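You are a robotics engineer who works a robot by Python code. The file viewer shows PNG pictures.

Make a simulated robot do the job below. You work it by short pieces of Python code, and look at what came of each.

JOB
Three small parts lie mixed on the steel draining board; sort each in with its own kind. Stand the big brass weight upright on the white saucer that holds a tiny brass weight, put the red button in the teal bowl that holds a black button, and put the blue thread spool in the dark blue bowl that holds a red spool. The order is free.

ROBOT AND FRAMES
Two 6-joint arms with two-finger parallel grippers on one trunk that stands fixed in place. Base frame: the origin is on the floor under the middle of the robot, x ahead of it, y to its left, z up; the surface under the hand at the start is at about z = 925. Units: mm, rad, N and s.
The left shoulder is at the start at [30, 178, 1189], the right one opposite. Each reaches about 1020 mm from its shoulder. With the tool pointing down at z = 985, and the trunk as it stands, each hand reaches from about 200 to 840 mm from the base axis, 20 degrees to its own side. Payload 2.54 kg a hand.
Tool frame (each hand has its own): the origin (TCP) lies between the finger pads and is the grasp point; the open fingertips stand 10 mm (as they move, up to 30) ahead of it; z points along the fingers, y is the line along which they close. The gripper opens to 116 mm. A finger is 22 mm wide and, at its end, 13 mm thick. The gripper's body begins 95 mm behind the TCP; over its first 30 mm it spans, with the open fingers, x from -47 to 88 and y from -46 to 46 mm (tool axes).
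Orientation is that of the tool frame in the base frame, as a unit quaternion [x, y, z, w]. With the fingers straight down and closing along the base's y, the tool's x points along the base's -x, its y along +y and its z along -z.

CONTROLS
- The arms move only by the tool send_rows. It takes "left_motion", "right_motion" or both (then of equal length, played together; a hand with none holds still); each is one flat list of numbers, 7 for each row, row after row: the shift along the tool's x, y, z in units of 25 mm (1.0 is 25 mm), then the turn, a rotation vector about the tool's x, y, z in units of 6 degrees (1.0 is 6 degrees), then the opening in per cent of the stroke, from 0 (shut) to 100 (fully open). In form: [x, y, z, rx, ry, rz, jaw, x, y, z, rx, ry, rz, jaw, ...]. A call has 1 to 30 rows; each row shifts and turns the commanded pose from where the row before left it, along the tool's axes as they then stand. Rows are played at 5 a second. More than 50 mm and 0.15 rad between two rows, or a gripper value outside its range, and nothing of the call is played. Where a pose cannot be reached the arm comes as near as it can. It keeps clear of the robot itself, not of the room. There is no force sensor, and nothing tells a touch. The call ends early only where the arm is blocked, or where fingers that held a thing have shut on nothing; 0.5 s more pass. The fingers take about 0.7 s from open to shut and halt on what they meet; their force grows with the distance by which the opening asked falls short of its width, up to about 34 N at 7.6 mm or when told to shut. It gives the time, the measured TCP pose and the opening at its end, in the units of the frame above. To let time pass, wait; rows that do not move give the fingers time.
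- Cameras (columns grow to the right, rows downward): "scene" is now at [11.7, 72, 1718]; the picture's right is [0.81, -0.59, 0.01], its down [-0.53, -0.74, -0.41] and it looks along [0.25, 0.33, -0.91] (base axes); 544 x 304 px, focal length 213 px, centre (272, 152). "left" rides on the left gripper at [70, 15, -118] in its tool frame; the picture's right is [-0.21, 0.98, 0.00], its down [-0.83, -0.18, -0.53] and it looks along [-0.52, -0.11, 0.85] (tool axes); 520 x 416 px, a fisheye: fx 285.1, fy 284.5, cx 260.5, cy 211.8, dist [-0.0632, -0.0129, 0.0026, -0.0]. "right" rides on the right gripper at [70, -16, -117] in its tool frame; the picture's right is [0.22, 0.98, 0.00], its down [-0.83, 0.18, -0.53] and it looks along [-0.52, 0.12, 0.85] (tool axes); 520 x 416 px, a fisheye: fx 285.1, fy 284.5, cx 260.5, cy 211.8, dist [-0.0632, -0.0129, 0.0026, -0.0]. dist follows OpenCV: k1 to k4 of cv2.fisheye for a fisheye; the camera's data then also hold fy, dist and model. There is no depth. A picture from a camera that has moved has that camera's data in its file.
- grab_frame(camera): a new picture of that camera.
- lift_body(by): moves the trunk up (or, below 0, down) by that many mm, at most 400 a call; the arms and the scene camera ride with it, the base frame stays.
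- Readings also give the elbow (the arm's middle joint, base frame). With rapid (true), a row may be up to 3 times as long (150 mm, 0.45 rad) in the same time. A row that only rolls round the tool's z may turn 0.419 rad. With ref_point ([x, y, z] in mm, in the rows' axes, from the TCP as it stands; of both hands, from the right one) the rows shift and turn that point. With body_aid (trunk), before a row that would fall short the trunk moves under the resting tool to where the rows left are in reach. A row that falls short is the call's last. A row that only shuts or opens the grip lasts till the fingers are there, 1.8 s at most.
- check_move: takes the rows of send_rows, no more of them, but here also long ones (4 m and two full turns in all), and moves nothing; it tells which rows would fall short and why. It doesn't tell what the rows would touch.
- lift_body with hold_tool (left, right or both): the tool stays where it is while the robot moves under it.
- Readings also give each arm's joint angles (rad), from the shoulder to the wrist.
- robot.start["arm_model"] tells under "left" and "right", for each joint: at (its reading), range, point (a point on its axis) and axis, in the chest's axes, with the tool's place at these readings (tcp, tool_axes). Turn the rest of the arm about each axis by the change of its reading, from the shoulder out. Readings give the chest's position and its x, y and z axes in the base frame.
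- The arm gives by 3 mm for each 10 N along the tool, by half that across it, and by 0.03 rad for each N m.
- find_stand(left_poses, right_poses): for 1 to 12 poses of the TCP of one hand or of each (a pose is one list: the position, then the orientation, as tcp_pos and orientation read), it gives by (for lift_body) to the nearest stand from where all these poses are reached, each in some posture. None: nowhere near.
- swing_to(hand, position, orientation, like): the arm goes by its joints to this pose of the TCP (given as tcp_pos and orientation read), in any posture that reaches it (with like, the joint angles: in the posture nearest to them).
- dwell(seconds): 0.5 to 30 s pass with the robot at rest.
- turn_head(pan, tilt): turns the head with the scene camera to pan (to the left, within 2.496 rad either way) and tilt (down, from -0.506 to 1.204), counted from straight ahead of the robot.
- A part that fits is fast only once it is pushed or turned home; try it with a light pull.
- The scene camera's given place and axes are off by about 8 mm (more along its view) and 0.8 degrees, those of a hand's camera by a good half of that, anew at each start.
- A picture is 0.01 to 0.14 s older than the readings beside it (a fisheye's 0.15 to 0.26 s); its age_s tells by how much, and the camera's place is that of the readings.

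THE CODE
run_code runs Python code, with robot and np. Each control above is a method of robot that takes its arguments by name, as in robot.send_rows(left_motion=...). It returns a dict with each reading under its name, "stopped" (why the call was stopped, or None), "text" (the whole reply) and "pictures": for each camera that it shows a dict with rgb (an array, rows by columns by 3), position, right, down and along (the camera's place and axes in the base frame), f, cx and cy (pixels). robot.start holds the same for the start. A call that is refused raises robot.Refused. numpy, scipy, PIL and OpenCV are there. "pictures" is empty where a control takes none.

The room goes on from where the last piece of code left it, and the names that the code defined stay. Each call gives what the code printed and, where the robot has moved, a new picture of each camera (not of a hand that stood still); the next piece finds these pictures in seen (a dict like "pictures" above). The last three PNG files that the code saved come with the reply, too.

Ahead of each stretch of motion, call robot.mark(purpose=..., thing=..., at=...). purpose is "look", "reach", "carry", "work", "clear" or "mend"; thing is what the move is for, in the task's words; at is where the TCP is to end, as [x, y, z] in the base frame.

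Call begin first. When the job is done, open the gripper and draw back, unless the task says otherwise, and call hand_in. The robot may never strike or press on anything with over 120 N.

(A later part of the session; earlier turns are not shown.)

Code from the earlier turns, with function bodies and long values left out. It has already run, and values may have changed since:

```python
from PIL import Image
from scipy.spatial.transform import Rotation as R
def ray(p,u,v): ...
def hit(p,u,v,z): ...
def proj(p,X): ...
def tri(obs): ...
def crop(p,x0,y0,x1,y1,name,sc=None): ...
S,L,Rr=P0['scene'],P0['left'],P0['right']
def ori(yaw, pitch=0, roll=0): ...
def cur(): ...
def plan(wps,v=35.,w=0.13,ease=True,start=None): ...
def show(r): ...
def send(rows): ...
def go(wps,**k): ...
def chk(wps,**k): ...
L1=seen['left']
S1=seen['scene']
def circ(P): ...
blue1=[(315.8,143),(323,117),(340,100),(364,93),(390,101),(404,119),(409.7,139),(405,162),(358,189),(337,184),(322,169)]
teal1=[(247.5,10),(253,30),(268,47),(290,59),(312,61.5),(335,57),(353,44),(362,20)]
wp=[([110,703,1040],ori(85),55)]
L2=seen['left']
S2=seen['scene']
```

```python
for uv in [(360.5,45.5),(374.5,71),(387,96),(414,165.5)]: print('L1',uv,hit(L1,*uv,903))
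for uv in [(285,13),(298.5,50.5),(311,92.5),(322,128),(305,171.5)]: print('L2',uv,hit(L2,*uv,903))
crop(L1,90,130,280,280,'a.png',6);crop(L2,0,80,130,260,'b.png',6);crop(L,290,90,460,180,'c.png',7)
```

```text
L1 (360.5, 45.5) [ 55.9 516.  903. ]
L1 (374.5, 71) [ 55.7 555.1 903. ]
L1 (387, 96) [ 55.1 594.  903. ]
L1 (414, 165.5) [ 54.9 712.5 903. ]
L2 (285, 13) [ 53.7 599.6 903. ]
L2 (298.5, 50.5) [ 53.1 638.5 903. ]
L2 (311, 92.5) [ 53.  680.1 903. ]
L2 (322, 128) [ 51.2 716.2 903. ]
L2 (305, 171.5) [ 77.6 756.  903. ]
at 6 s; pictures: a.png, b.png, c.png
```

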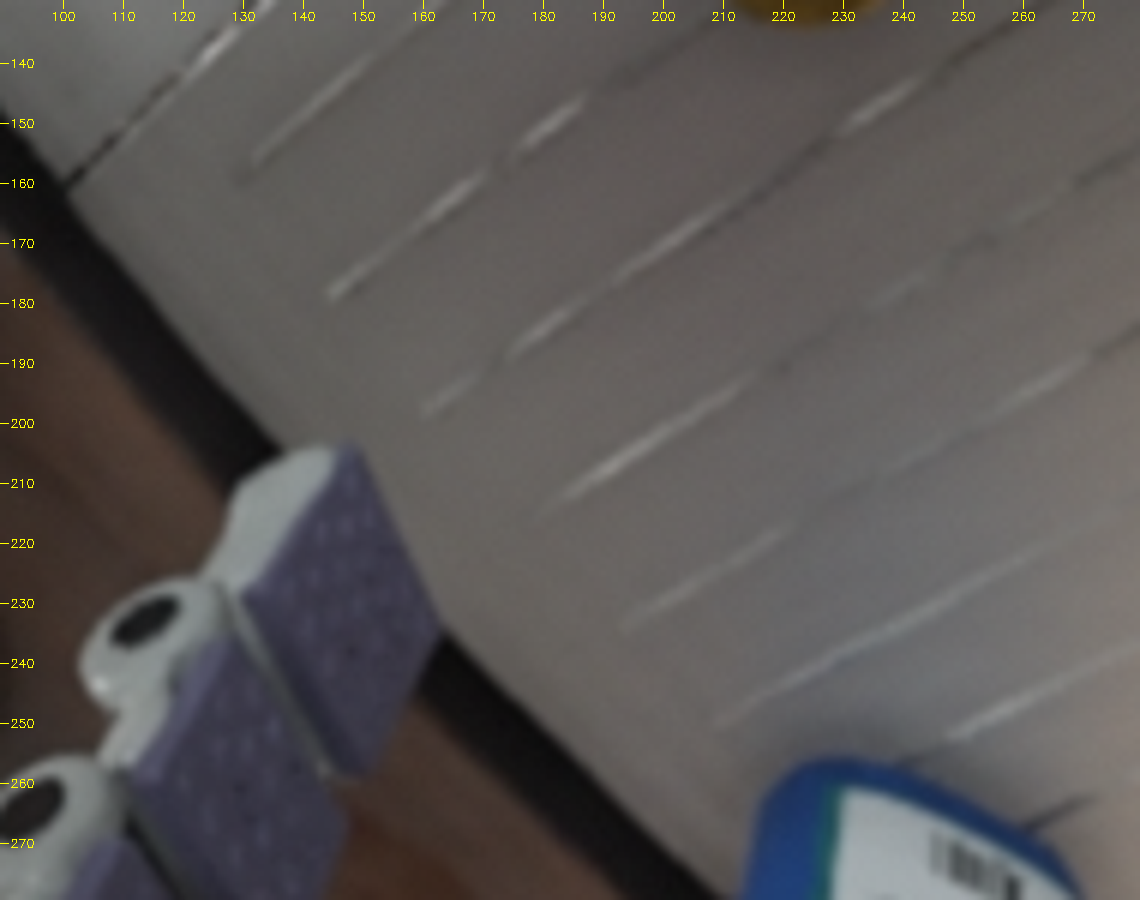

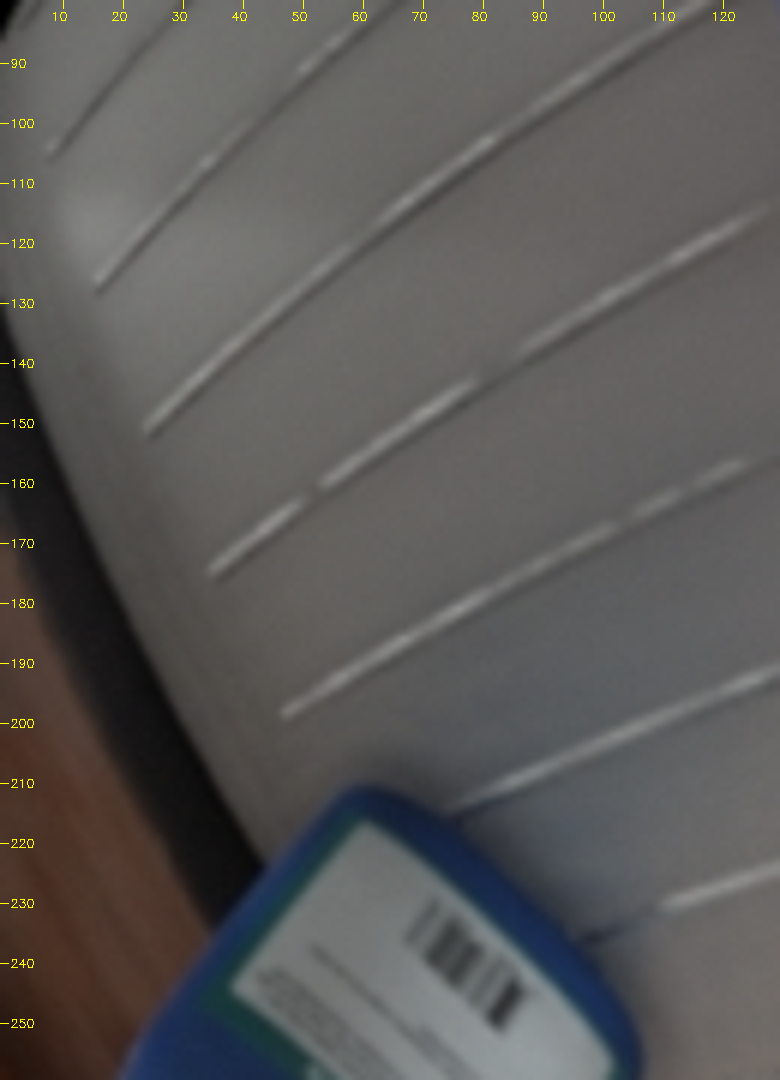

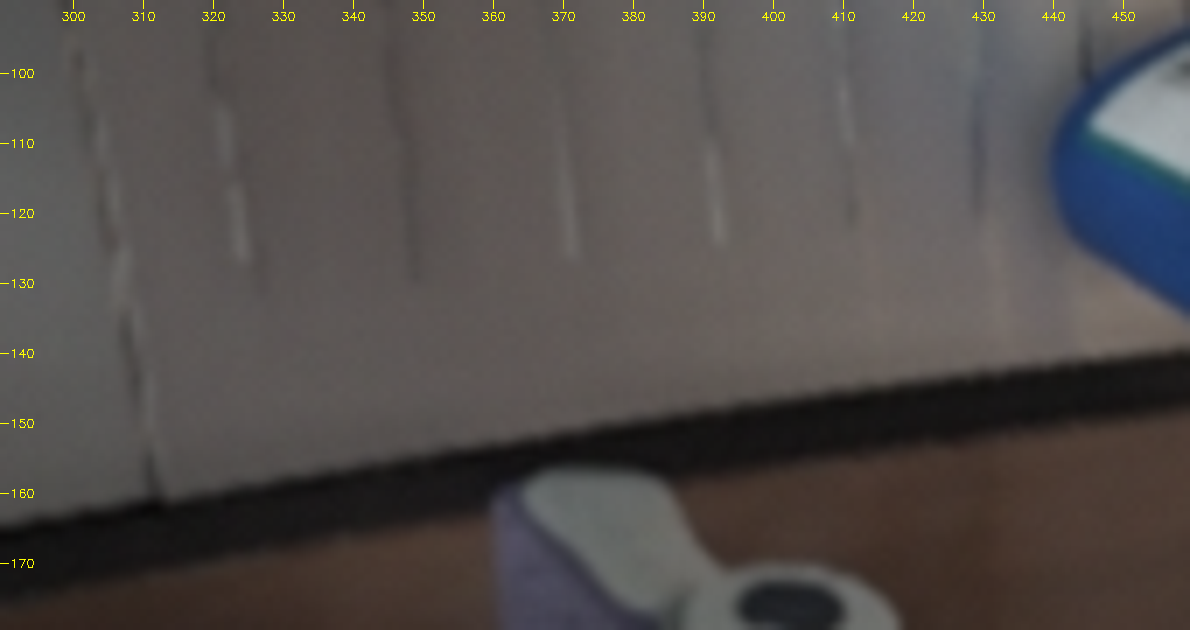

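```python
crop(L1,420,35,470,80,'a.png',14);crop(L2,392,0,445,52,'b.png',14);crop(S2,150,85,320,190,'c.png',8)
```

```text
at 6 s; pictures: a.png, b.png, c.png
```

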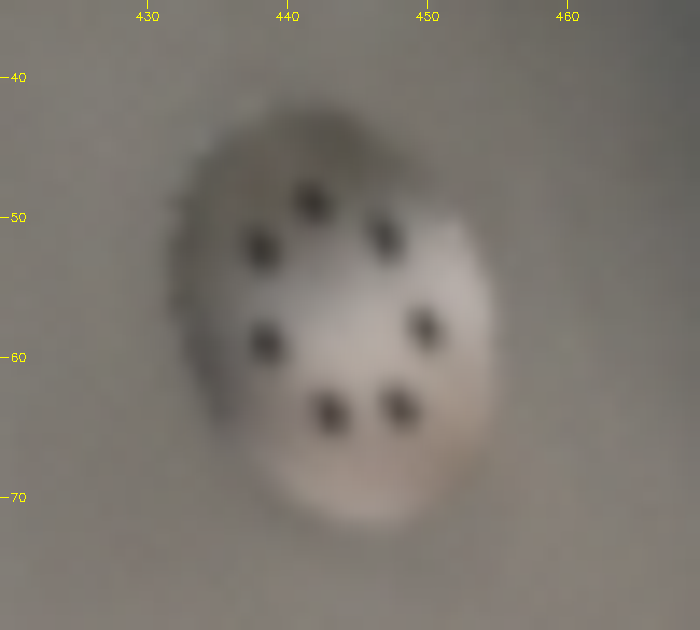

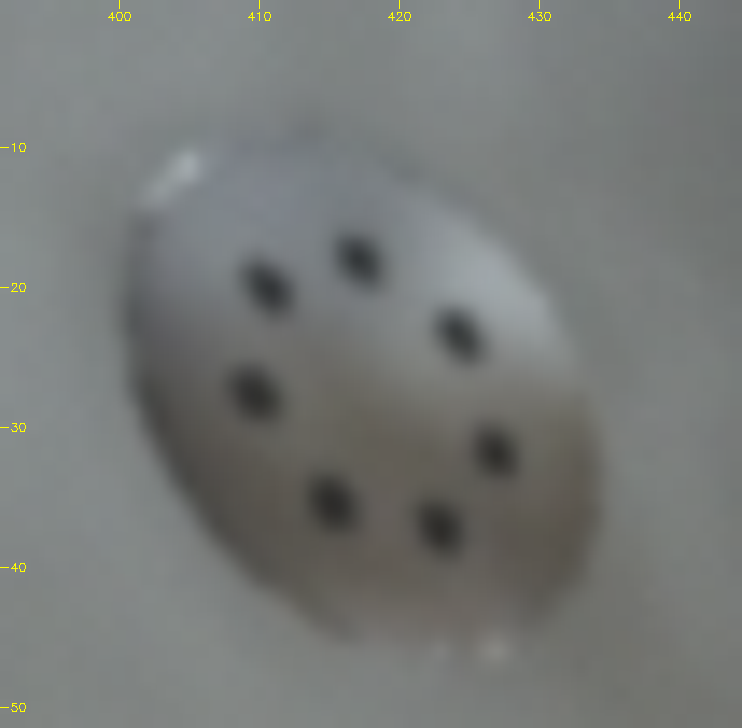

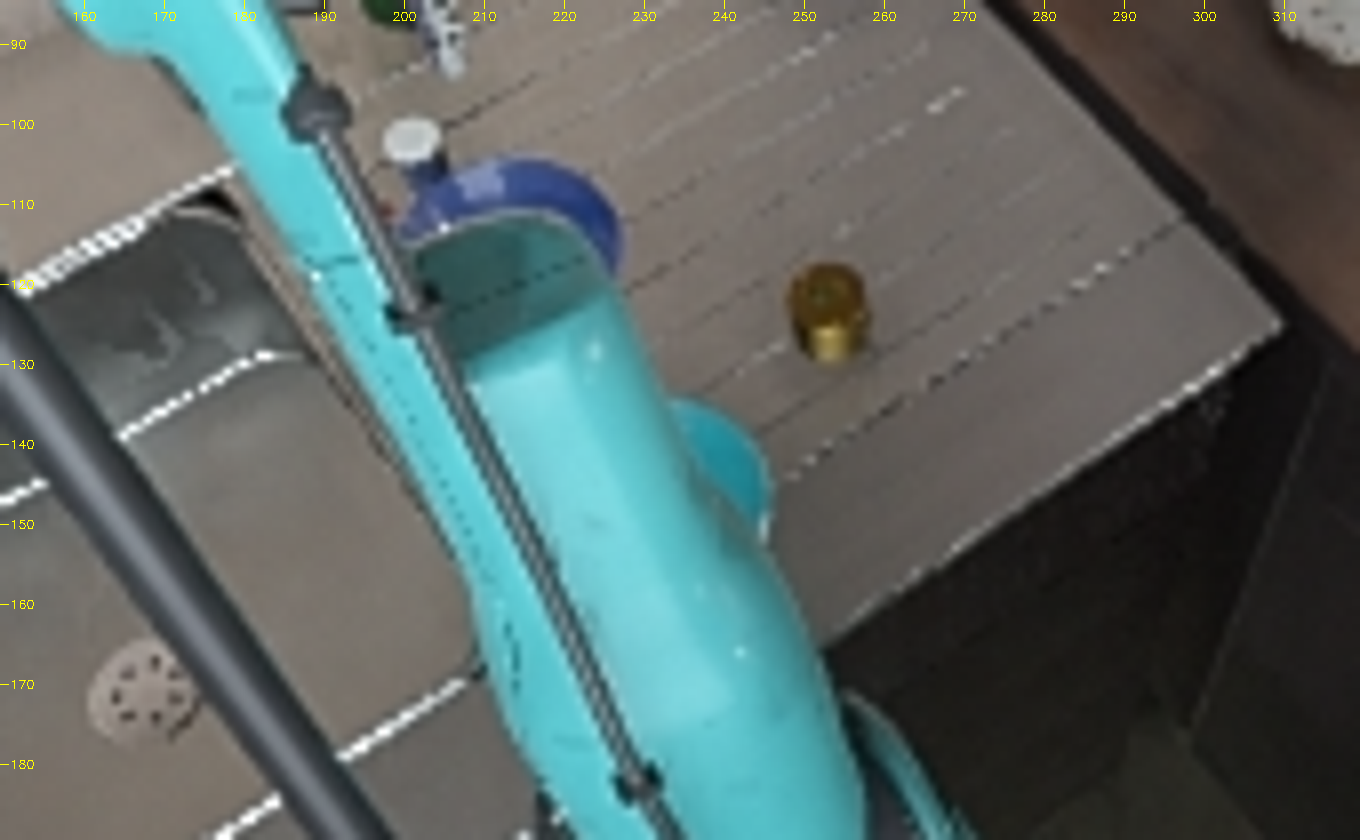

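```python
from scipy.optimize import least_squares
def adj(p,c):
    M=np.array([p['right'],p['down'],p['along']]).T
    U,_,Vt=np.linalg.svd(M);M=U@Vt
    M2=M@R.from_rotvec(np.radians(c[:3])).as_matrix()
    q=dict(p);q['right'],q['down'],q['along']=M2.T;q['position']=np.array(p['position'])+M@c[3:6];return q
cams=dict(L=L,L1=L1,L2=L2,S=S,S1=S1,S2=S2)
obs={
'knob':dict(L=(336,32.5),L1=(221.6,120.3),L2=(49.3,30)),
'shoulder':dict(L=(332,33),L1=(223,116.3),L2=(60.5,29),S2=(252.8,122)),
'redtop':dict(L1=(368,149),L2=(212.3,68.6),S=(211.2,114.9)),
'bluetop':dict(L2=(254.3,171),S=(201,102),S2=(201,102)),
'button':dict(L2=(294,143.5),S=(196.2,111.7)),
'drain':dict(L1=(443.8,56.7),L2=(418.1,27.6),S2=(167.8,171.2)),
'corner':dict(L=(260,170.5),L1=(72,122.5),S2=(310,125)),
'edge':dict(L=(312,161.5),L1=(100.5,161.5)),
'tiny':dict(L=(358.8,236.6),L1=(73.5,242),S1=(314,82.3)),
'r0':dict(L=(325.5,131),L1=(129.5,160)),
'r1':dict(L=(349,130),L1=(144,179.7),L2=(7.3,105.5)),
'r2':dict(L=(371.5,127),L1=(160,199),L2=(15,128)),
'r3':dict(L=(392.5,124.7),L2=(23.7,151.8)),
'r4':dict(L=(411.5,122.5),L1=(193,234.7),L2=(34.3,175.5)),
'r5':dict(L=(429.5,120.5),L2=(46.5,199)),
'l3':dict(L1=(387,96),L2=(285,13)),
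'l6':dict(L1=(414,165.5),L2=(322,128)),
}
def ba(verbose=True):
    names=list(obs);X0=np.concatenate([tri([(cams[c],*uv) for c,uv in obs[n].items()])[0] for n in names])
    cn=list(cams)
    def mk(x): return {c:adj(adj(cams[c],x[:6] if c[0]=='L' else x[6:12]),x[12+6*i:18+6*i]) for i,c in enumerate(cn)}
    o=12+6*len(cn)
    def f(x):
        C=mk(x);res=[]
        for i,n in enumerate(names):
            for c,uv in obs[n].items(): res+=list((proj(C[c],x[o+3*i:o+3+3*i])-uv)/0.5)
        res+=list(x[:3]/.4)+list(x[3:6]/3.5)+list(x[6:9]/.7)+list(x[9:12]/8)
        res+=list(x[12:o]/np.tile([.08,.08,.08,.4,.4,.4],len(cn)))
        return np.array(res)
    so=least_squares(f,np.r_[np.zeros(o),X0],loss='soft_l1',f_scale=2)
    x=so.x;cov=np.linalg.inv(so.jac.T@so.jac);sd=np.sqrt(np.diag(cov))
    pts={n:x[o+3*i:o+3+3*i] for i,n in enumerate(names)}
    if verbose:
        print('cost',so.cost,'left',np.round(x[:6],2).tolist(),np.round(sd[:6],2).tolist(),'scene',np.round(x[6:12],2).tolist())
        C=mk(x)
        for i,n in enumerate(names): print(n,pts[n],sd[o+3*i:o+3+3*i],[round(float(np.linalg.norm(proj(C[c],pts[n])-uv)),1) for c,uv in obs[n].items()])
    return x[:6],x[6:12],mk(x),pts
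cL,cS,C,pts=ba()
```

```text
cost 18.34466232265469 left [-0.22, 0.13, 0.34, 4.43, -0.33, 0.24] [0.24, 0.19, 0.24, 1.44, 2.33, 3.02] scene [-0.3, 0.24, 0.57, 6.42, 2.93, -3.64]
knob [249.  513.2 945.3] [1.4 1.3 3.9] [0.5, 0.8, 0.3]
shoulder [249.2 512.8 925. ] [1.4 1.3 4. ] [0.1, 0.5, 0.4, 0.4]
redtop [117.9 634.5 945.9] [1.4 1.5 4. ] [0.7, 0.4, 0.3]
bluetop [115.8 728.1 938.7] [2.  3.5 7.5] [0.0, 0.1, 0.2]
button [ 76.2 729.8 895. ] [1.8 3.6 9.1] [0.0, 0.2]
drain [-184.4  629.9  746.1] [3.2 2.1 6.1] [0.4, 0.3, 0.3]
corner [458.  364.9 887.9] [3.2 2.  5.7] [0.4, 0.3, 0.2]
edge [459.3 452.9 888.5] [3.5 2.  6. ] [0.3, 0.3]
tiny [603.9 517.4 931.9] [5.4 2.8 6.1] [0.2, 0.2, 0.1]
r0 [407.9 483.2 895.6] [2.8 1.9 5.7] [0.6, 0.6]
r1 [414.1 523.5 890.9] [2.3 1.9 4.4] [0.4, 0.2, 0.4]
r2 [414.8 564.4 889.7] [2.4 2.1 4.4] [0.4, 0.6, 0.3]
r3 [414.3 605.3 890.2] [2.4 2.2 4.4] [0.1, 0.1]
r4 [413.8 645.7 890.7] [2.4 2.3 4.3] [0.1, 0.3, 0.2]
r5 [412.5 686.  891.7] [2.7 2.5 4.4] [0.2, 0.2]
l3 [ 47.7 601.5 896.4] [1.3 1.4 4.3] [0.2, 0.1]
l6 [ 46.5 720.7 898.4] [1.9 2.6 6. ] [1.3, 0.6]
at 6 s; pictures: none, as the robot has not moved
```

```python
A2=C['L2'];A1=C['L1']
for z in (888,893,898):
    b=hit(A2,256.3,151,z);zs=np.arange(900,970,.5);d=[np.linalg.norm((hit(A2,254.3,171,q)-b)[:2]) for q in zs];zt=zs[np.argmin(d)]
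    print(z,'base',b,'top z',zt,min(d),'dia',np.linalg.norm(hit(A2,236,171,zt)-hit(A2,272.6,171,zt)),'button',hit(A2,294,143.5,z+2),np.linalg.norm(hit(A2,281.7,143.5,z+3)-hit(A2,306,143.5,z+3)))
print('red dia',np.linalg.norm(hit(A2,192,68.6,946)-hit(A2,232.6,68.6,946)),'red base',tri([(A1,357,138.5),(A2,221.5,65)]))
blue2=[(127.5,62),(134,33),(157,1),(272,1),(287,23),(294,52),(287,83),(267,110),(240,128),(205,134),(172,128),(146,109),(132,87)]
for z in (915,920,925,930,935,940): print(z,circ([hit(A1,u,v,z) for u,v in blue1]),circ([hit(A2,u,v,z) for u,v in blue2]))
crop(L2,160,140,350,240,'a.png',7)
a=L2['rgb'][0:140,120:300].astype(float);a=np.clip((a/130)**.7*255,0,255).astype(np.uint8);Image.fromarray(a).resize((1080,840),Image.BICUBIC).save('b.png')
a=L1['rgb'][0:195,240:420].astype(float);a=np.clip((a/160)**.8*255,0,255).astype(np.uint8);Image.fromarray(a).resize((1080,1170),Image.BICUBIC).save('c.png')
```

```text
888 base [114.5 729.1 888. ] top z 937.5 1.4504639612407142 dia 31.056156937193215 button [ 76.1 731.6 890. ] 24.321832030941685
893 base [113.9 727.3 893. ] top z 941.5 1.4252641744479395 dia 30.493110424605955 button [ 76.2 729.8 895. ] 23.866587684060516
898 base [113.4 725.6 898. ] top z 946.0 1.4002561934173512 dia 29.85968309794534 button [ 76.3 728.  900. ] 23.411343337179346
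red dia 30.443921665905137 red base (array([117.2, 634.6, 900.7]), [array([ 0.2, -0.3]), array([-0.4,  0.4])])
915 (array([111.8, 641.3]), np.float64(70.1), 0.87) (array([124.5, 620. ]), np.float64(73.9), 0.43)
920 (array([112.6, 638.8]), np.float64(69.0), 0.86) (array([123.6, 620.3]), np.float64(72.3), 0.42)
925 (array([113.5, 636.4]), np.float64(68.0), 0.85) (array([122.8, 620.6]), np.float64(70.8), 0.41)
930 (array([114.3, 633.9]), np.float64(67.0), 0.83) (array([121.9, 620.9]), np.float64(69.3), 0.4)
935 (array([115.2, 631.4]), np.float64(66.0), 0.82) (array([121.1, 621.2]), np.float64(67.8), 0.39)
940 (array([116. , 628.9]), np.float64(65.0), 0.81) (array([120.2, 621.5]), np.float64(66.3), 0.39)
at 6 s; pictures: a.png, b.png, c.png
```

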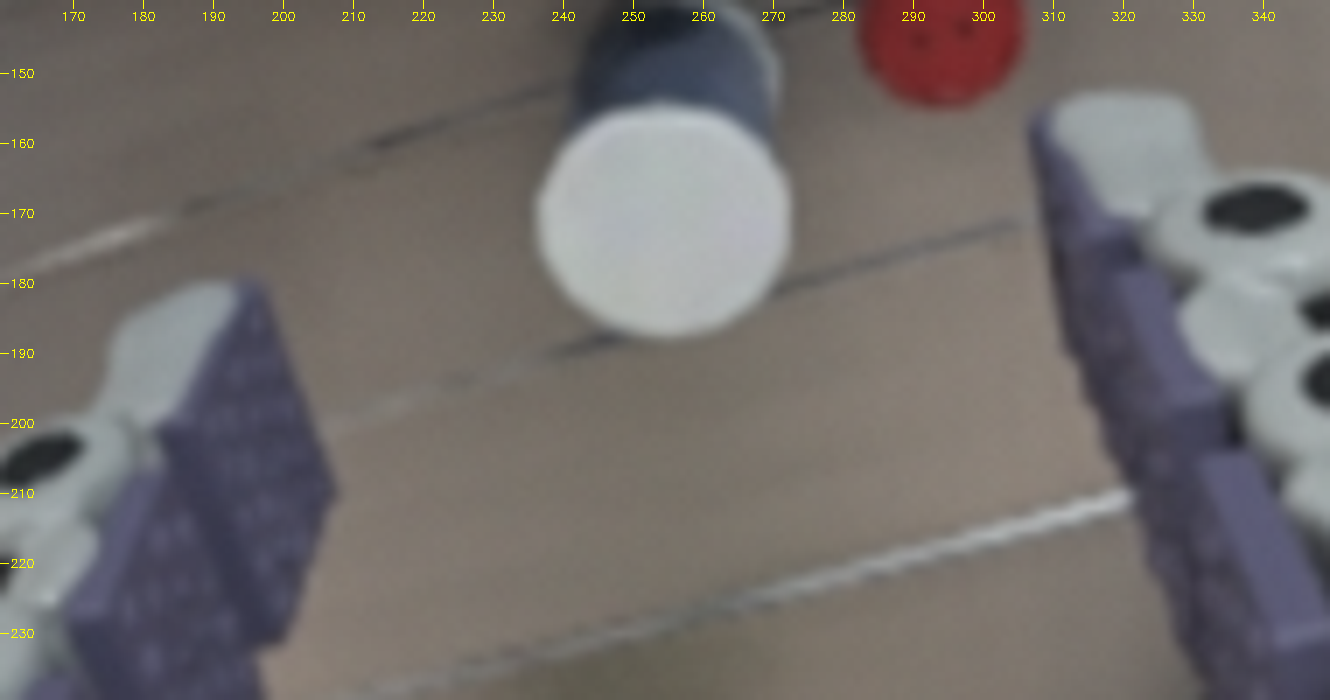

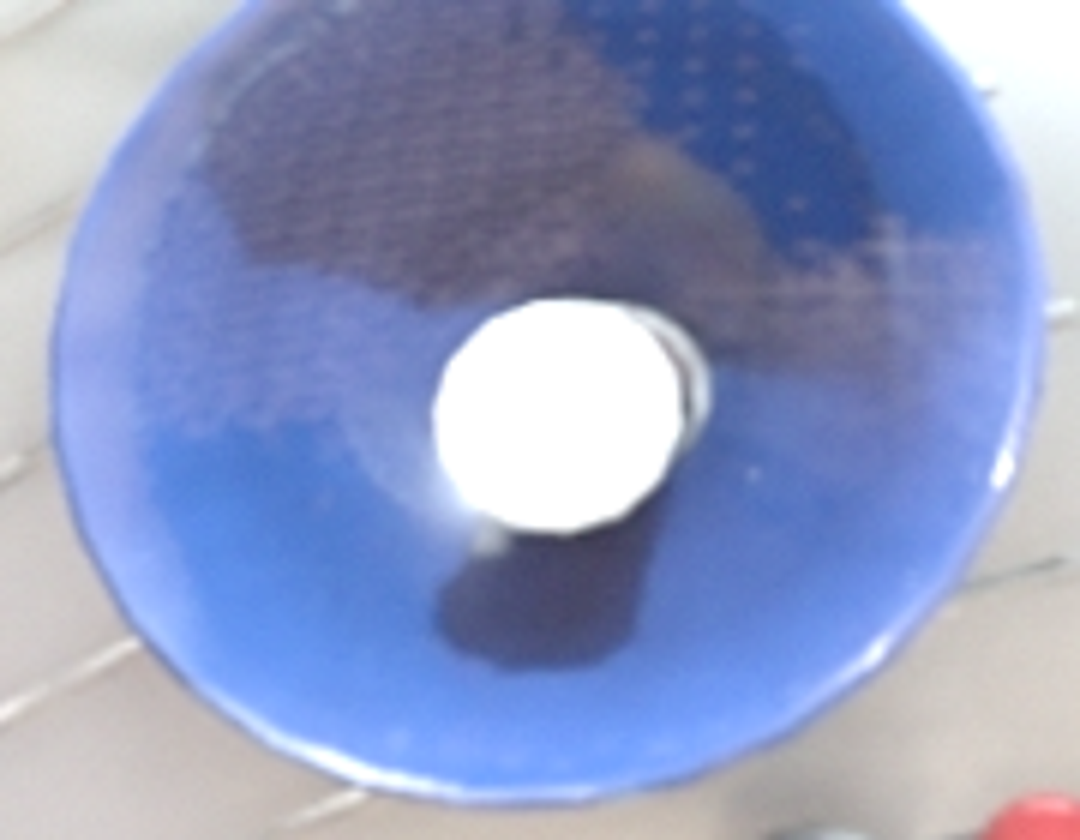

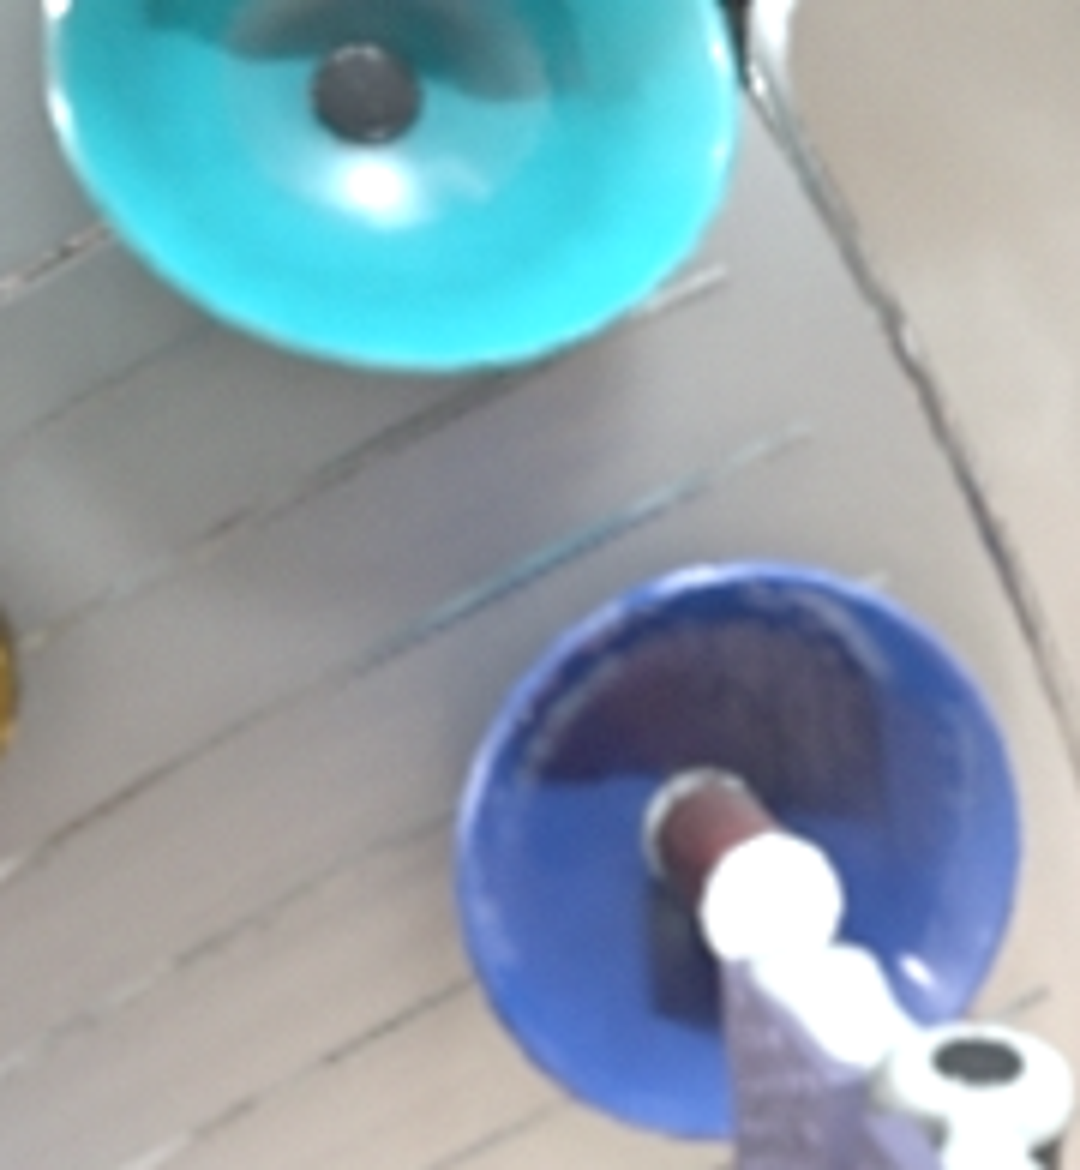

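```python
for z in (948,953,958): print(z,circ([hit(A1,u,v,z) for u,v in blue1]),circ([hit(A2,u,v,z) for u,v in blue2]),circ([hit(A1,u,v,z) for u,v in teal1]))
fl=[hit(A2,u,v,899) for u,v in [(176,62),(183,79),(195,88),(228,23),(247,40)]];print(np.array(fl),circ(fl))
p,q=cur()
def tool_hit(A,p,q,u,v,ax,val):
    o=q.inv().apply(A['position']-p);w=q.inv().apply(ray(A,u,v));return o+w*(val-o[ax])/w[ax]
for nm,A in (('raw',L2),('adj',A2)):
    for z in (10,14,18):
        print(nm,z,[tool_hit(A,p,q,u,v,2,z) for u,v in [(197,179.5),(208,210),(306.5,155.5),(311.5,189)]])
    print(' open',[tool_hit(A,p,q,u,v,2,10) for u,v in [(148.5,203),(163.5,235),(360,159.5),(362,194)]])
```

```text
948 (array([117.4, 625. ]), np.float64(63.3), 0.79) (array([118.9, 622. ]), np.float64(63.8), 0.37) (array([ 98.4, 451.6]), np.float64(62.8), 0.23)
953 (array([118.3, 622.5]), np.float64(62.3), 0.78) (array([118. , 622.3]), np.float64(62.3), 0.36) (array([ 99.5, 451.9]), np.float64(61.8), 0.23)
958 (array([119.1, 620. ]), np.float64(61.3), 0.76) (array([117.2, 622.6]), np.float64(60.8), 0.35) (array([100.7, 452.3]), np.float64(60.8), 0.23)
[[155.2 615.  899. ]
 [154.7 633.7 899. ]
 [147.2 646.5 899. ]
 [ 98.7 596.5 899. ]
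 [ 88.2 618.6 899. ]] (array([122. , 622.6]), np.float64(34.5), 0.36)
raw 10 [array([ 17.5, -28.6,  10. ]), array([ -1.2, -28.5,  10. ]), array([18.3, 27.3, 10. ]), array([-0.5, 27.2, 10. ])]
raw 14 [array([ 15.9, -29.9,  14. ]), array([ -3.4, -29.9,  14. ]), array([16.7, 27.7, 14. ]), array([-2.7, 27.5, 14. ])]
raw 18 [array([ 14.2, -31.3,  18. ]), array([ -5.7, -31.3,  18. ]), array([15., 28., 18.]), array([-5. , 27.9, 18. ])]
 open [array([ 10.7, -60.6,  10. ]), array([-11.8, -60.6,  10. ]), array([11.3, 54.4, 10. ]), array([-9.1, 54.5, 10. ])]
adj 10 [array([ 16.6, -23.9,  10. ]), array([ -2.1, -24. ,  10. ]), array([17. , 31.8, 10. ]), array([-1.8, 31.6, 10. ])]
adj 14 [array([ 14.9, -25.3,  14. ]), array([ -4.3, -25.4,  14. ]), array([15.3, 32.2, 14. ]), array([-4.1, 32. , 14. ])]
adj 18 [array([ 13.3, -26.7,  18. ]), array([ -6.6, -26.8,  18. ]), array([13.7, 32.5, 18. ]), array([-6.3, 32.3, 18. ])]
 open [array([ 10. , -55.9,  10. ]), array([-12.5, -56. ,  10. ]), array([ 9.8, 58.9, 10. ]), array([-10.7,  58.9,  10. ])]
at 6 s; pictures: none, as the robot has not moved
```

```python
pL2,qL2=cur()
fing=[((11,-58,10),(148.5,203)),((-11,-58,10),(163.5,235)),((11,58,10),(360,159.5)),((-11,58,10),(362,194.5))]
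def ba(verbose=True,planar=()):
    names=list(obs);X0=np.concatenate([tri([(cams[c],*uv) for c,uv in obs[n].items()])[0] for n in names])
    cn=list(cams)
    def mk(x): return {c:adj(adj(cams[c],x[:6] if c[0]=='L' else x[6:12]),x[12+6*i:18+6*i]) for i,c in enumerate(cn)}
    o=12+6*len(cn)
    def f(x):
        C=mk(x);res=[]
        for i,n in enumerate(names):
            for c,uv in obs[n].items(): res+=list((proj(C[c],x[o+3*i:o+3+3*i])-uv)/0.5)
        A=adj(L2,x[:6])
        for X,uv in fing: res+=list((proj(A,pL2+qL2.apply(X))-uv)/1.5)
        if planar:
            zz=np.array([x[o+3*names.index(n)+2] for n in planar]);res+=list((zz-zz.mean())/1.0)
        res+=list(x[:3]/.4)+list(x[3:6]/3.5)+list(x[6:9]/.7)+list(x[9:12]/8)
        res+=list(x[12:o]/np.tile([.1,.1,.1,.4,.4,.4],len(cn)))
        return np.array(res)
    so=least_squares(f,np.r_[np.zeros(o),X0],loss='soft_l1',f_scale=2)
    x=so.x;cov=np.linalg.inv(so.jac.T@so.jac);sd=np.sqrt(np.diag(cov))
    pts={n:x[o+3*i:o+3+3*i] for i,n in enumerate(names)}
    if verbose:
        print('cost',so.cost,'left',np.round(x[:6],2).tolist(),np.round(sd[:6],2).tolist(),'scene',np.round(x[6:12],2).tolist())
        C=mk(x)
        for i,n in enumerate(names): print(n,pts[n],sd[o+3*i:o+3+3*i],[round(float(np.linalg.norm(proj(C[c],pts[n])-uv)),1) for c,uv in obs[n].items()])
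    return x[:6],x[6:12],mk(x),pts
ribs=['r1','r2','r3','r4','r5','l3']
cL,cS,C,pts=ba(planar=ribs)
A2=C['L2'];zb=pts['r3'][2]
print(hit(A2,256.3,151,zb),hit(A2,254.3,171,zb+48))
g=hit(A2,254.3,171,zb+48)
tgt=[g[0],g[1],g[2]+10]
robot.mark(purpose='reach',thing='blue thread spool',at=[float(a) for a in tgt])
r=go([([g[0],g[1]-1,g[2]+50],ori(89),47),(tgt,ori(90),45)],v=25)
```

```text
cost 20.6367239827744 left [-0.28, -0.14, 0.53, 3.43, -0.98, -1.21] [0.21, 0.17, 0.14, 0.61, 0.73, 1.07] scene [-0.33, 0.29, 0.7, 6.67, 2.49, -2.18]
knob [248.9 510.9 947.9] [1.  0.9 2.1] [0.5, 0.6, 0.1]
shoulder [249.2 510.5 927.7] [1.1 0.9 2.2] [0.3, 0.5, 0.3, 0.3]
redtop [119.3 632.6 947.1] [0.8 1.  2.2] [0.8, 0.4, 0.3]
bluetop [117.9 726.4 939.6] [1.4 3.2 6.7] [0.0, 0.1, 0.2]
button [ 78.5 728.4 895.4] [1.  3.4 8.5] [0.0, 0.2]
drain [-182.8  630.   745.6] [3.2 1.8 5. ] [0.3, 0.2, 0.3]
corner [456.  362.5 891.7] [3.1 1.4 4.4] [0.4, 0.4, 0.2]
edge [457.4 449.9 892.7] [3.2 1.3 4.7] [0.2, 0.2]
tiny [601.3 513.4 935.7] [4.9 2.  4.6] [0.2, 0.2, 0.1]
r0 [406.4 480.2 900. ] [2.6 1.3 4.5] [0.6, 0.6]
r1 [412.8 520.2 895. ] [1.9 1.3 2.5] [0.4, 0.2, 0.4]
r2 [413.2 560.6 894.7] [1.9 1.4 2.5] [0.3, 0.6, 0.6]
r3 [413.1 601.4 894.8] [1.9 1.6 2.4] [0.1, 0.2]
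r4 [413.1 641.4 894.9] [1.9 1.7 2.4] [0.2, 0.2, 0.1]
r5 [412.4 681.7 895.3] [2.  1.9 2.4] [0.2, 0.1]
l3 [ 48.8 600.1 895.6] [1.  1.  2.4] [0.4, 0.3]
l6 [ 48.7 719.2 899.4] [1.3 2.1 4.6] [1.1, 0.6]
[116.1 725.2 894.8] [117.4 725.  942.8]
t 7.5 stopped None tcp [118.7 725.3 951. ] ypr [89.8 -0.2  0.2] w 51.7 j [1.408, 0.707, 0.0, 2.452, -0.005, 1.555, 0.159] elbow [66.8, 406.7, 1455.8] chest [1.7, 14.9, 1188.2]
at 8 s; pictures: scene, left
```

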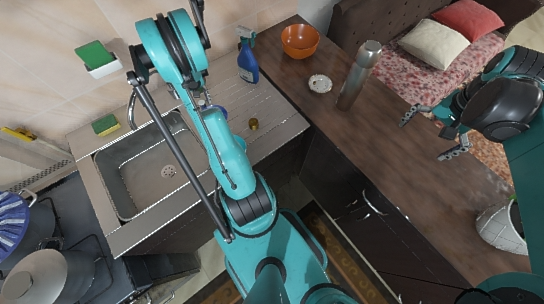

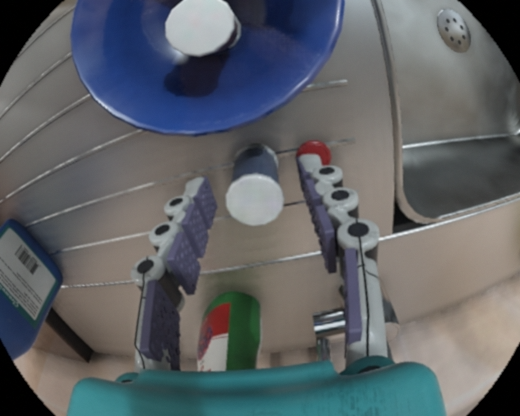

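```python
L3=seen['left'];cams['L3']=L3;p3,q3=cur()
crop(L3,170,120,360,240,'a.png',7);crop(L3,150,0,360,110,'b.png',6);crop(L3,425,0,485,60,'c.png',12)
```

```text
at 8 s; pictures: a.png, b.png, c.png
```

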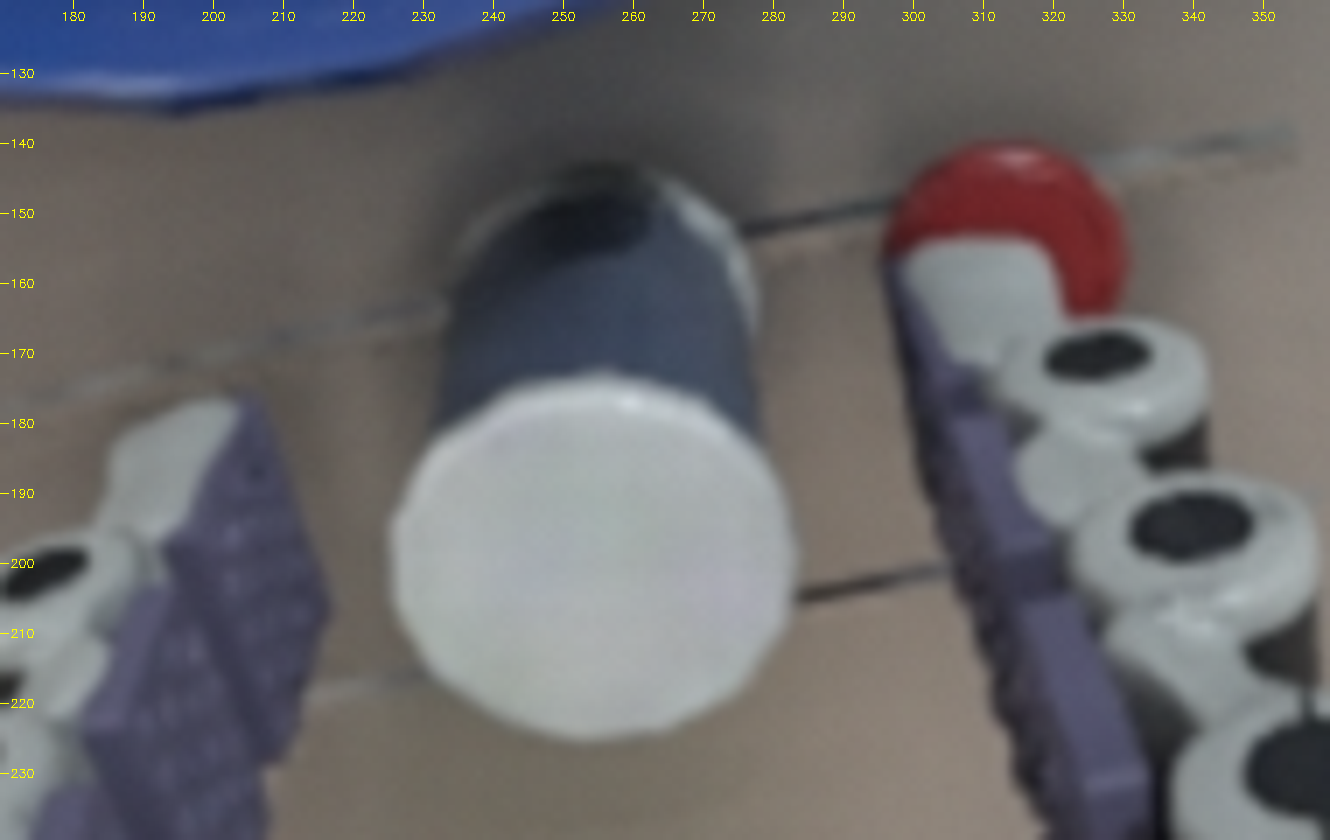

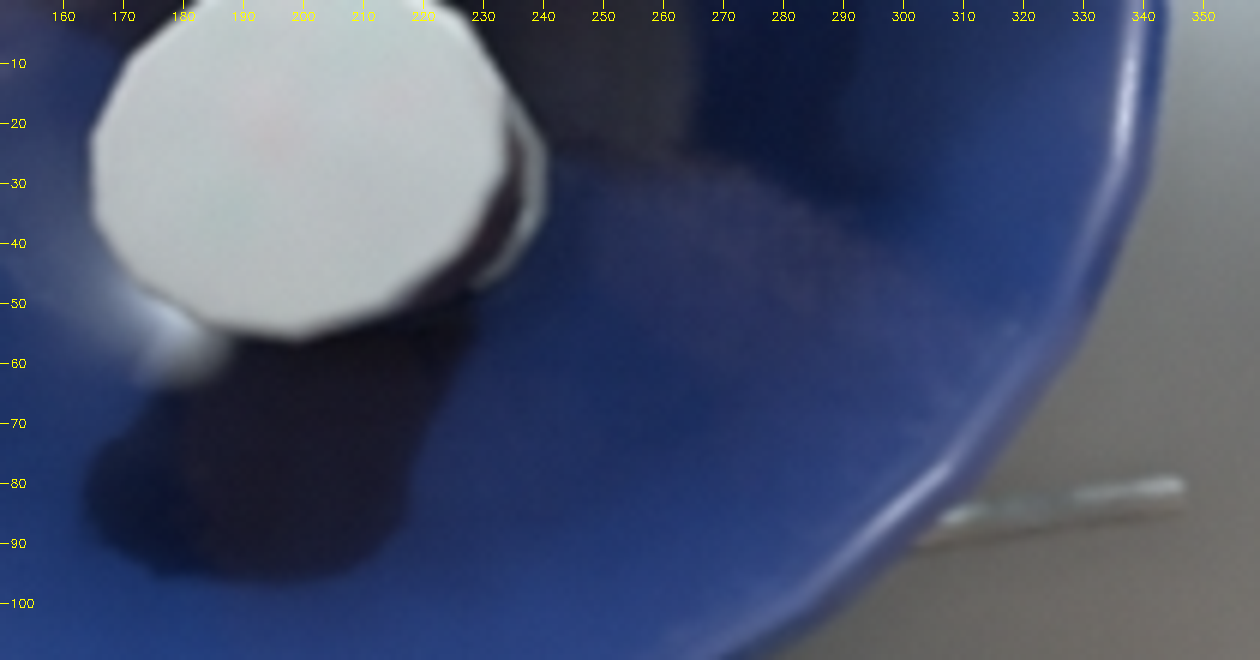

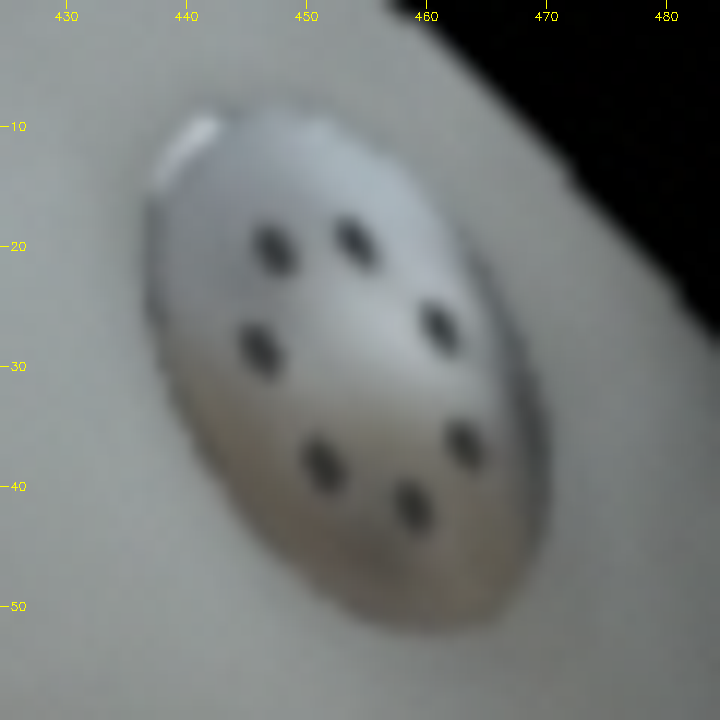

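```python
obs['bluetop']['L3']=(254.3,200);obs['button']['L3']=(313.2,155);obs['drain']['L3']=(454.6,30.4);obs['redtop']['L3']=(199.5,24.5)
obs['l6']=dict(L2=(322,128),L3=(354.5,139));obs['l5']=dict(L2=(311,92.5),L3=(346.5,80.5))
cL,cS,C,pts=ba(planar=ribs+['l5','l6'])
A3=C['L3']
print('spool in tool',q3.inv().apply(pts['bluetop']-p3))
for z in (24,27,30): print(z,[tool_hit(A3,p3,q3,u,v,2,z) for u,v in [(206.5,176.5),(217,206),(295.7,156),(301,189)]])
for z in (936,940,944): print(z,np.linalg.norm(hit(C['L2'],236,171,z)-hit(C['L2'],272.6,171,z)),np.linalg.norm(hit(A3,225.2,200,z)-hit(A3,283.3,200,z)))
```

```text
cost 30.564524357144677 left [-0.33, -0.27, 0.64, 3.76, -1.07, -0.94] [0.19, 0.16, 0.14, 0.59, 0.68, 1.06] scene [-0.28, 0.34, 0.78, 6.13, 2.88, -1.23]
knob [249.4 510.6 948.3] [0.9 0.8 1.9] [0.7, 0.5, 0.2]
shoulder [249.8 510.2 928.3] [0.9 0.8 2. ] [0.3, 0.4, 0.1, 0.3]
redtop [120.4 632.9 946.2] [0.6 0.7 1.8] [0.5, 0.4, 0.3, 0.2]
bluetop [118.8 724.9 943. ] [0.9 2.3 4.3] [0.4, 0.4, 0.1, 0.3]
button [ 79.8 728.3 893.6] [0.9 2.3 5.2] [0.6, 0.3, 0.4]
drain [-181.1  631.6  744.2] [2.7 1.3 3.9] [0.3, 0.5, 0.2, 0.3]
corner [455.7 361.9 893.1] [2.9 1.3 4.2] [0.4, 0.3, 0.3]
edge [457.2 449.  894.2] [3.  1.3 4.5] [0.3, 0.3]
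tiny [600.  511.6 938.1] [4.7 1.9 4.4] [0.3, 0.2, 0.1]
r0 [406.6 479.4 901.1] [2.4 1.3 4.3] [0.6, 0.6]
r1 [413.1 519.2 896.3] [1.6 1.2 2.2] [0.4, 0.2, 0.4]
r2 [413.6 559.5 895.9] [1.6 1.3 2.2] [0.3, 0.6, 0.5]
r3 [413.7 600.2 896. ] [1.7 1.4 2.2] [0.1, 0.1]
r4 [413.8 640.1 896.2] [1.6 1.5 2.2] [0.3, 0.3, 0.1]
r5 [413.2 680.3 896.5] [1.8 1.6 2.2] [0.1, 0.1]
l3 [ 50.1 600.4 896.6] [0.8 0.8 2.1] [0.4, 0.3]
l6 [ 49.9 720.6 896. ] [0.9 1.2 2.2] [0.9, 0.5]
l5 [ 50.1 680.8 896.4] [0.9 1.  2.2] [1.9, 0.8]
spool in tool [ 0.4 -0.2  8. ]
24 [array([ 12.5, -25.2,  24. ]), array([ -7.5, -25.2,  24. ]), array([13.1, 25.5, 24. ]), array([-7.5, 25. , 24. ])]
27 [array([ 11.2, -26.2,  27. ]), array([ -9.2, -26.1,  27. ]), array([11.9, 25.6, 27. ]), array([-9.2, 25.1, 27. ])]
30 [array([ 10. , -27.1,  30. ]), array([-10.8, -27.1,  30. ]), array([10.7, 25.7, 30. ]), array([-10.9,  25.2,  30. ])]
936 31.386309859211103 31.67763978817695
940 30.822699402368464 30.729396546632252
944 30.25908894552584 29.78115330508755
at 8 s; pictures: none, as the robot has not moved
```

```python
r=send([0,0,0,0,0,0,19.])
```

```text
t 8.6 stopped None tcp [118.7 724.8 951.2] ypr [89.8 -0.2  0.3] w 29.7 j [1.407, 0.707, 0.0, 2.45, -0.007, 1.557, 0.161] elbow [66.8, 406.7, 1455.8] chest [1.7, 14.8, 1188.2]
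at 9 s; pictures: scene, left
```

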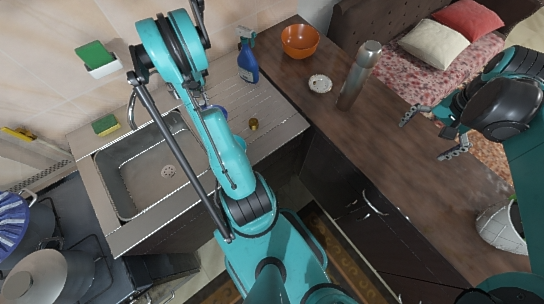

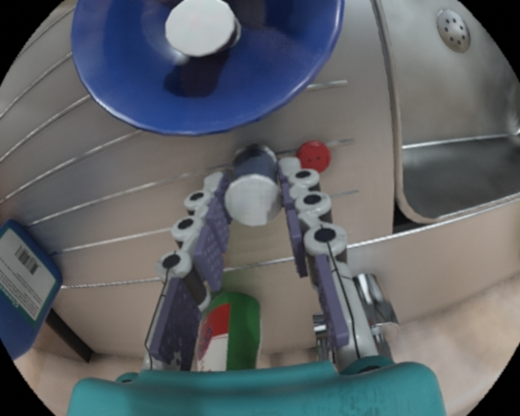

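```python
L4=seen['left'];cams['L4']=L4
crop(L4,190,125,350,240,'a.png',8)
robot.mark(purpose='carry',thing='blue thread spool',at=[121,599,956])
r=go([([118.7,724,995],ori(90),19),([119,703,1030],ori(90),19),([120,625,1031],ori(90),19),([121,598,1014],ori(90),19)],v=26)
L5=robot.grab_frame(camera='left')['pictures']['left']
crop(L5,130,60,390,260,'b.png',5)
```

```text
t 10.9 stopped None tcp [ 120.3  597.9 1015.2] ypr [90.1  0.   0. ] w 29.7 j [1.358, 0.323, 0.0, 2.478, 0.0, 1.559, 0.216] elbow [53.9, 288.8, 1523.6] chest [1.7, 14.3, 1188.2]
at 11 s; pictures: scene, left, a.png, b.png
```

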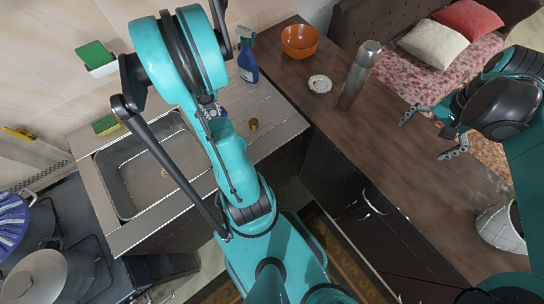

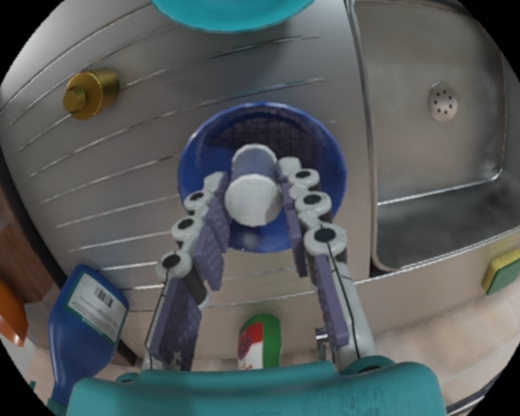

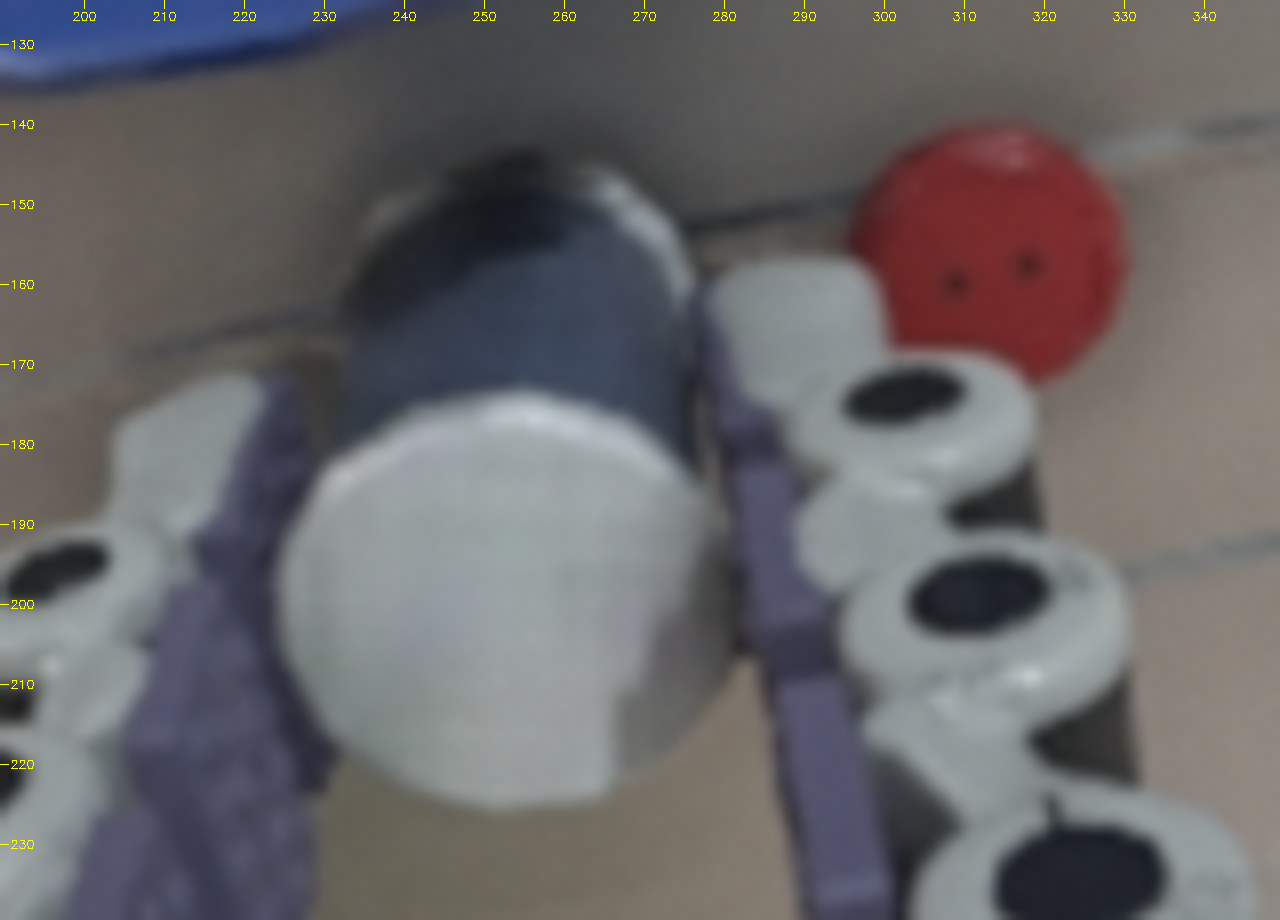

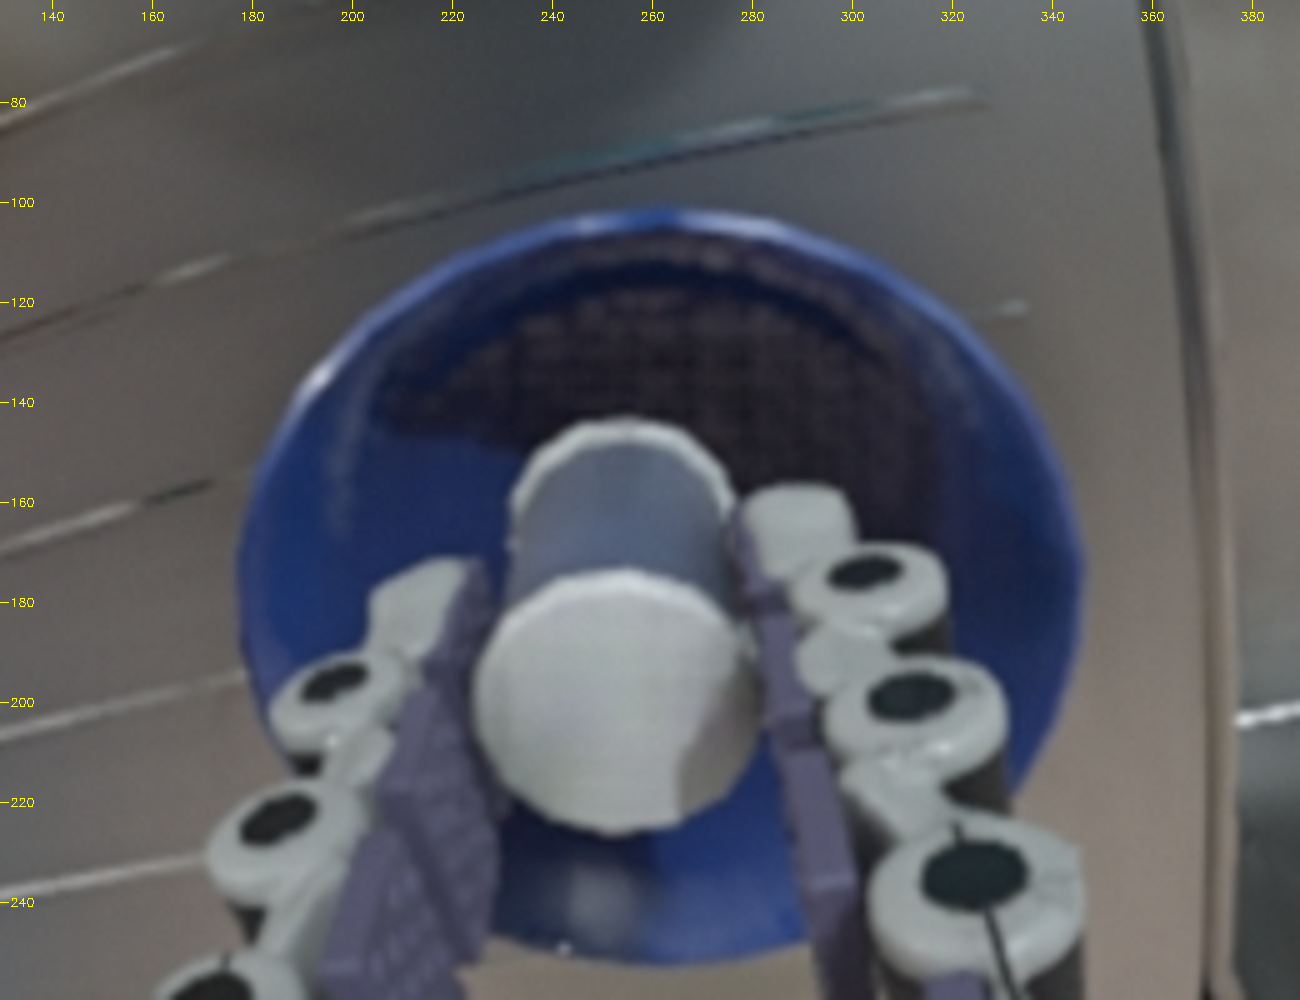

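```python
cams['L5']=L5;p5,q5=cur()
crop(L5,55,60,130,130,'a.png',12);crop(L5,420,75,470,130,'b.png',12)
```

```text
at 11 s; pictures: a.png, b.png
```

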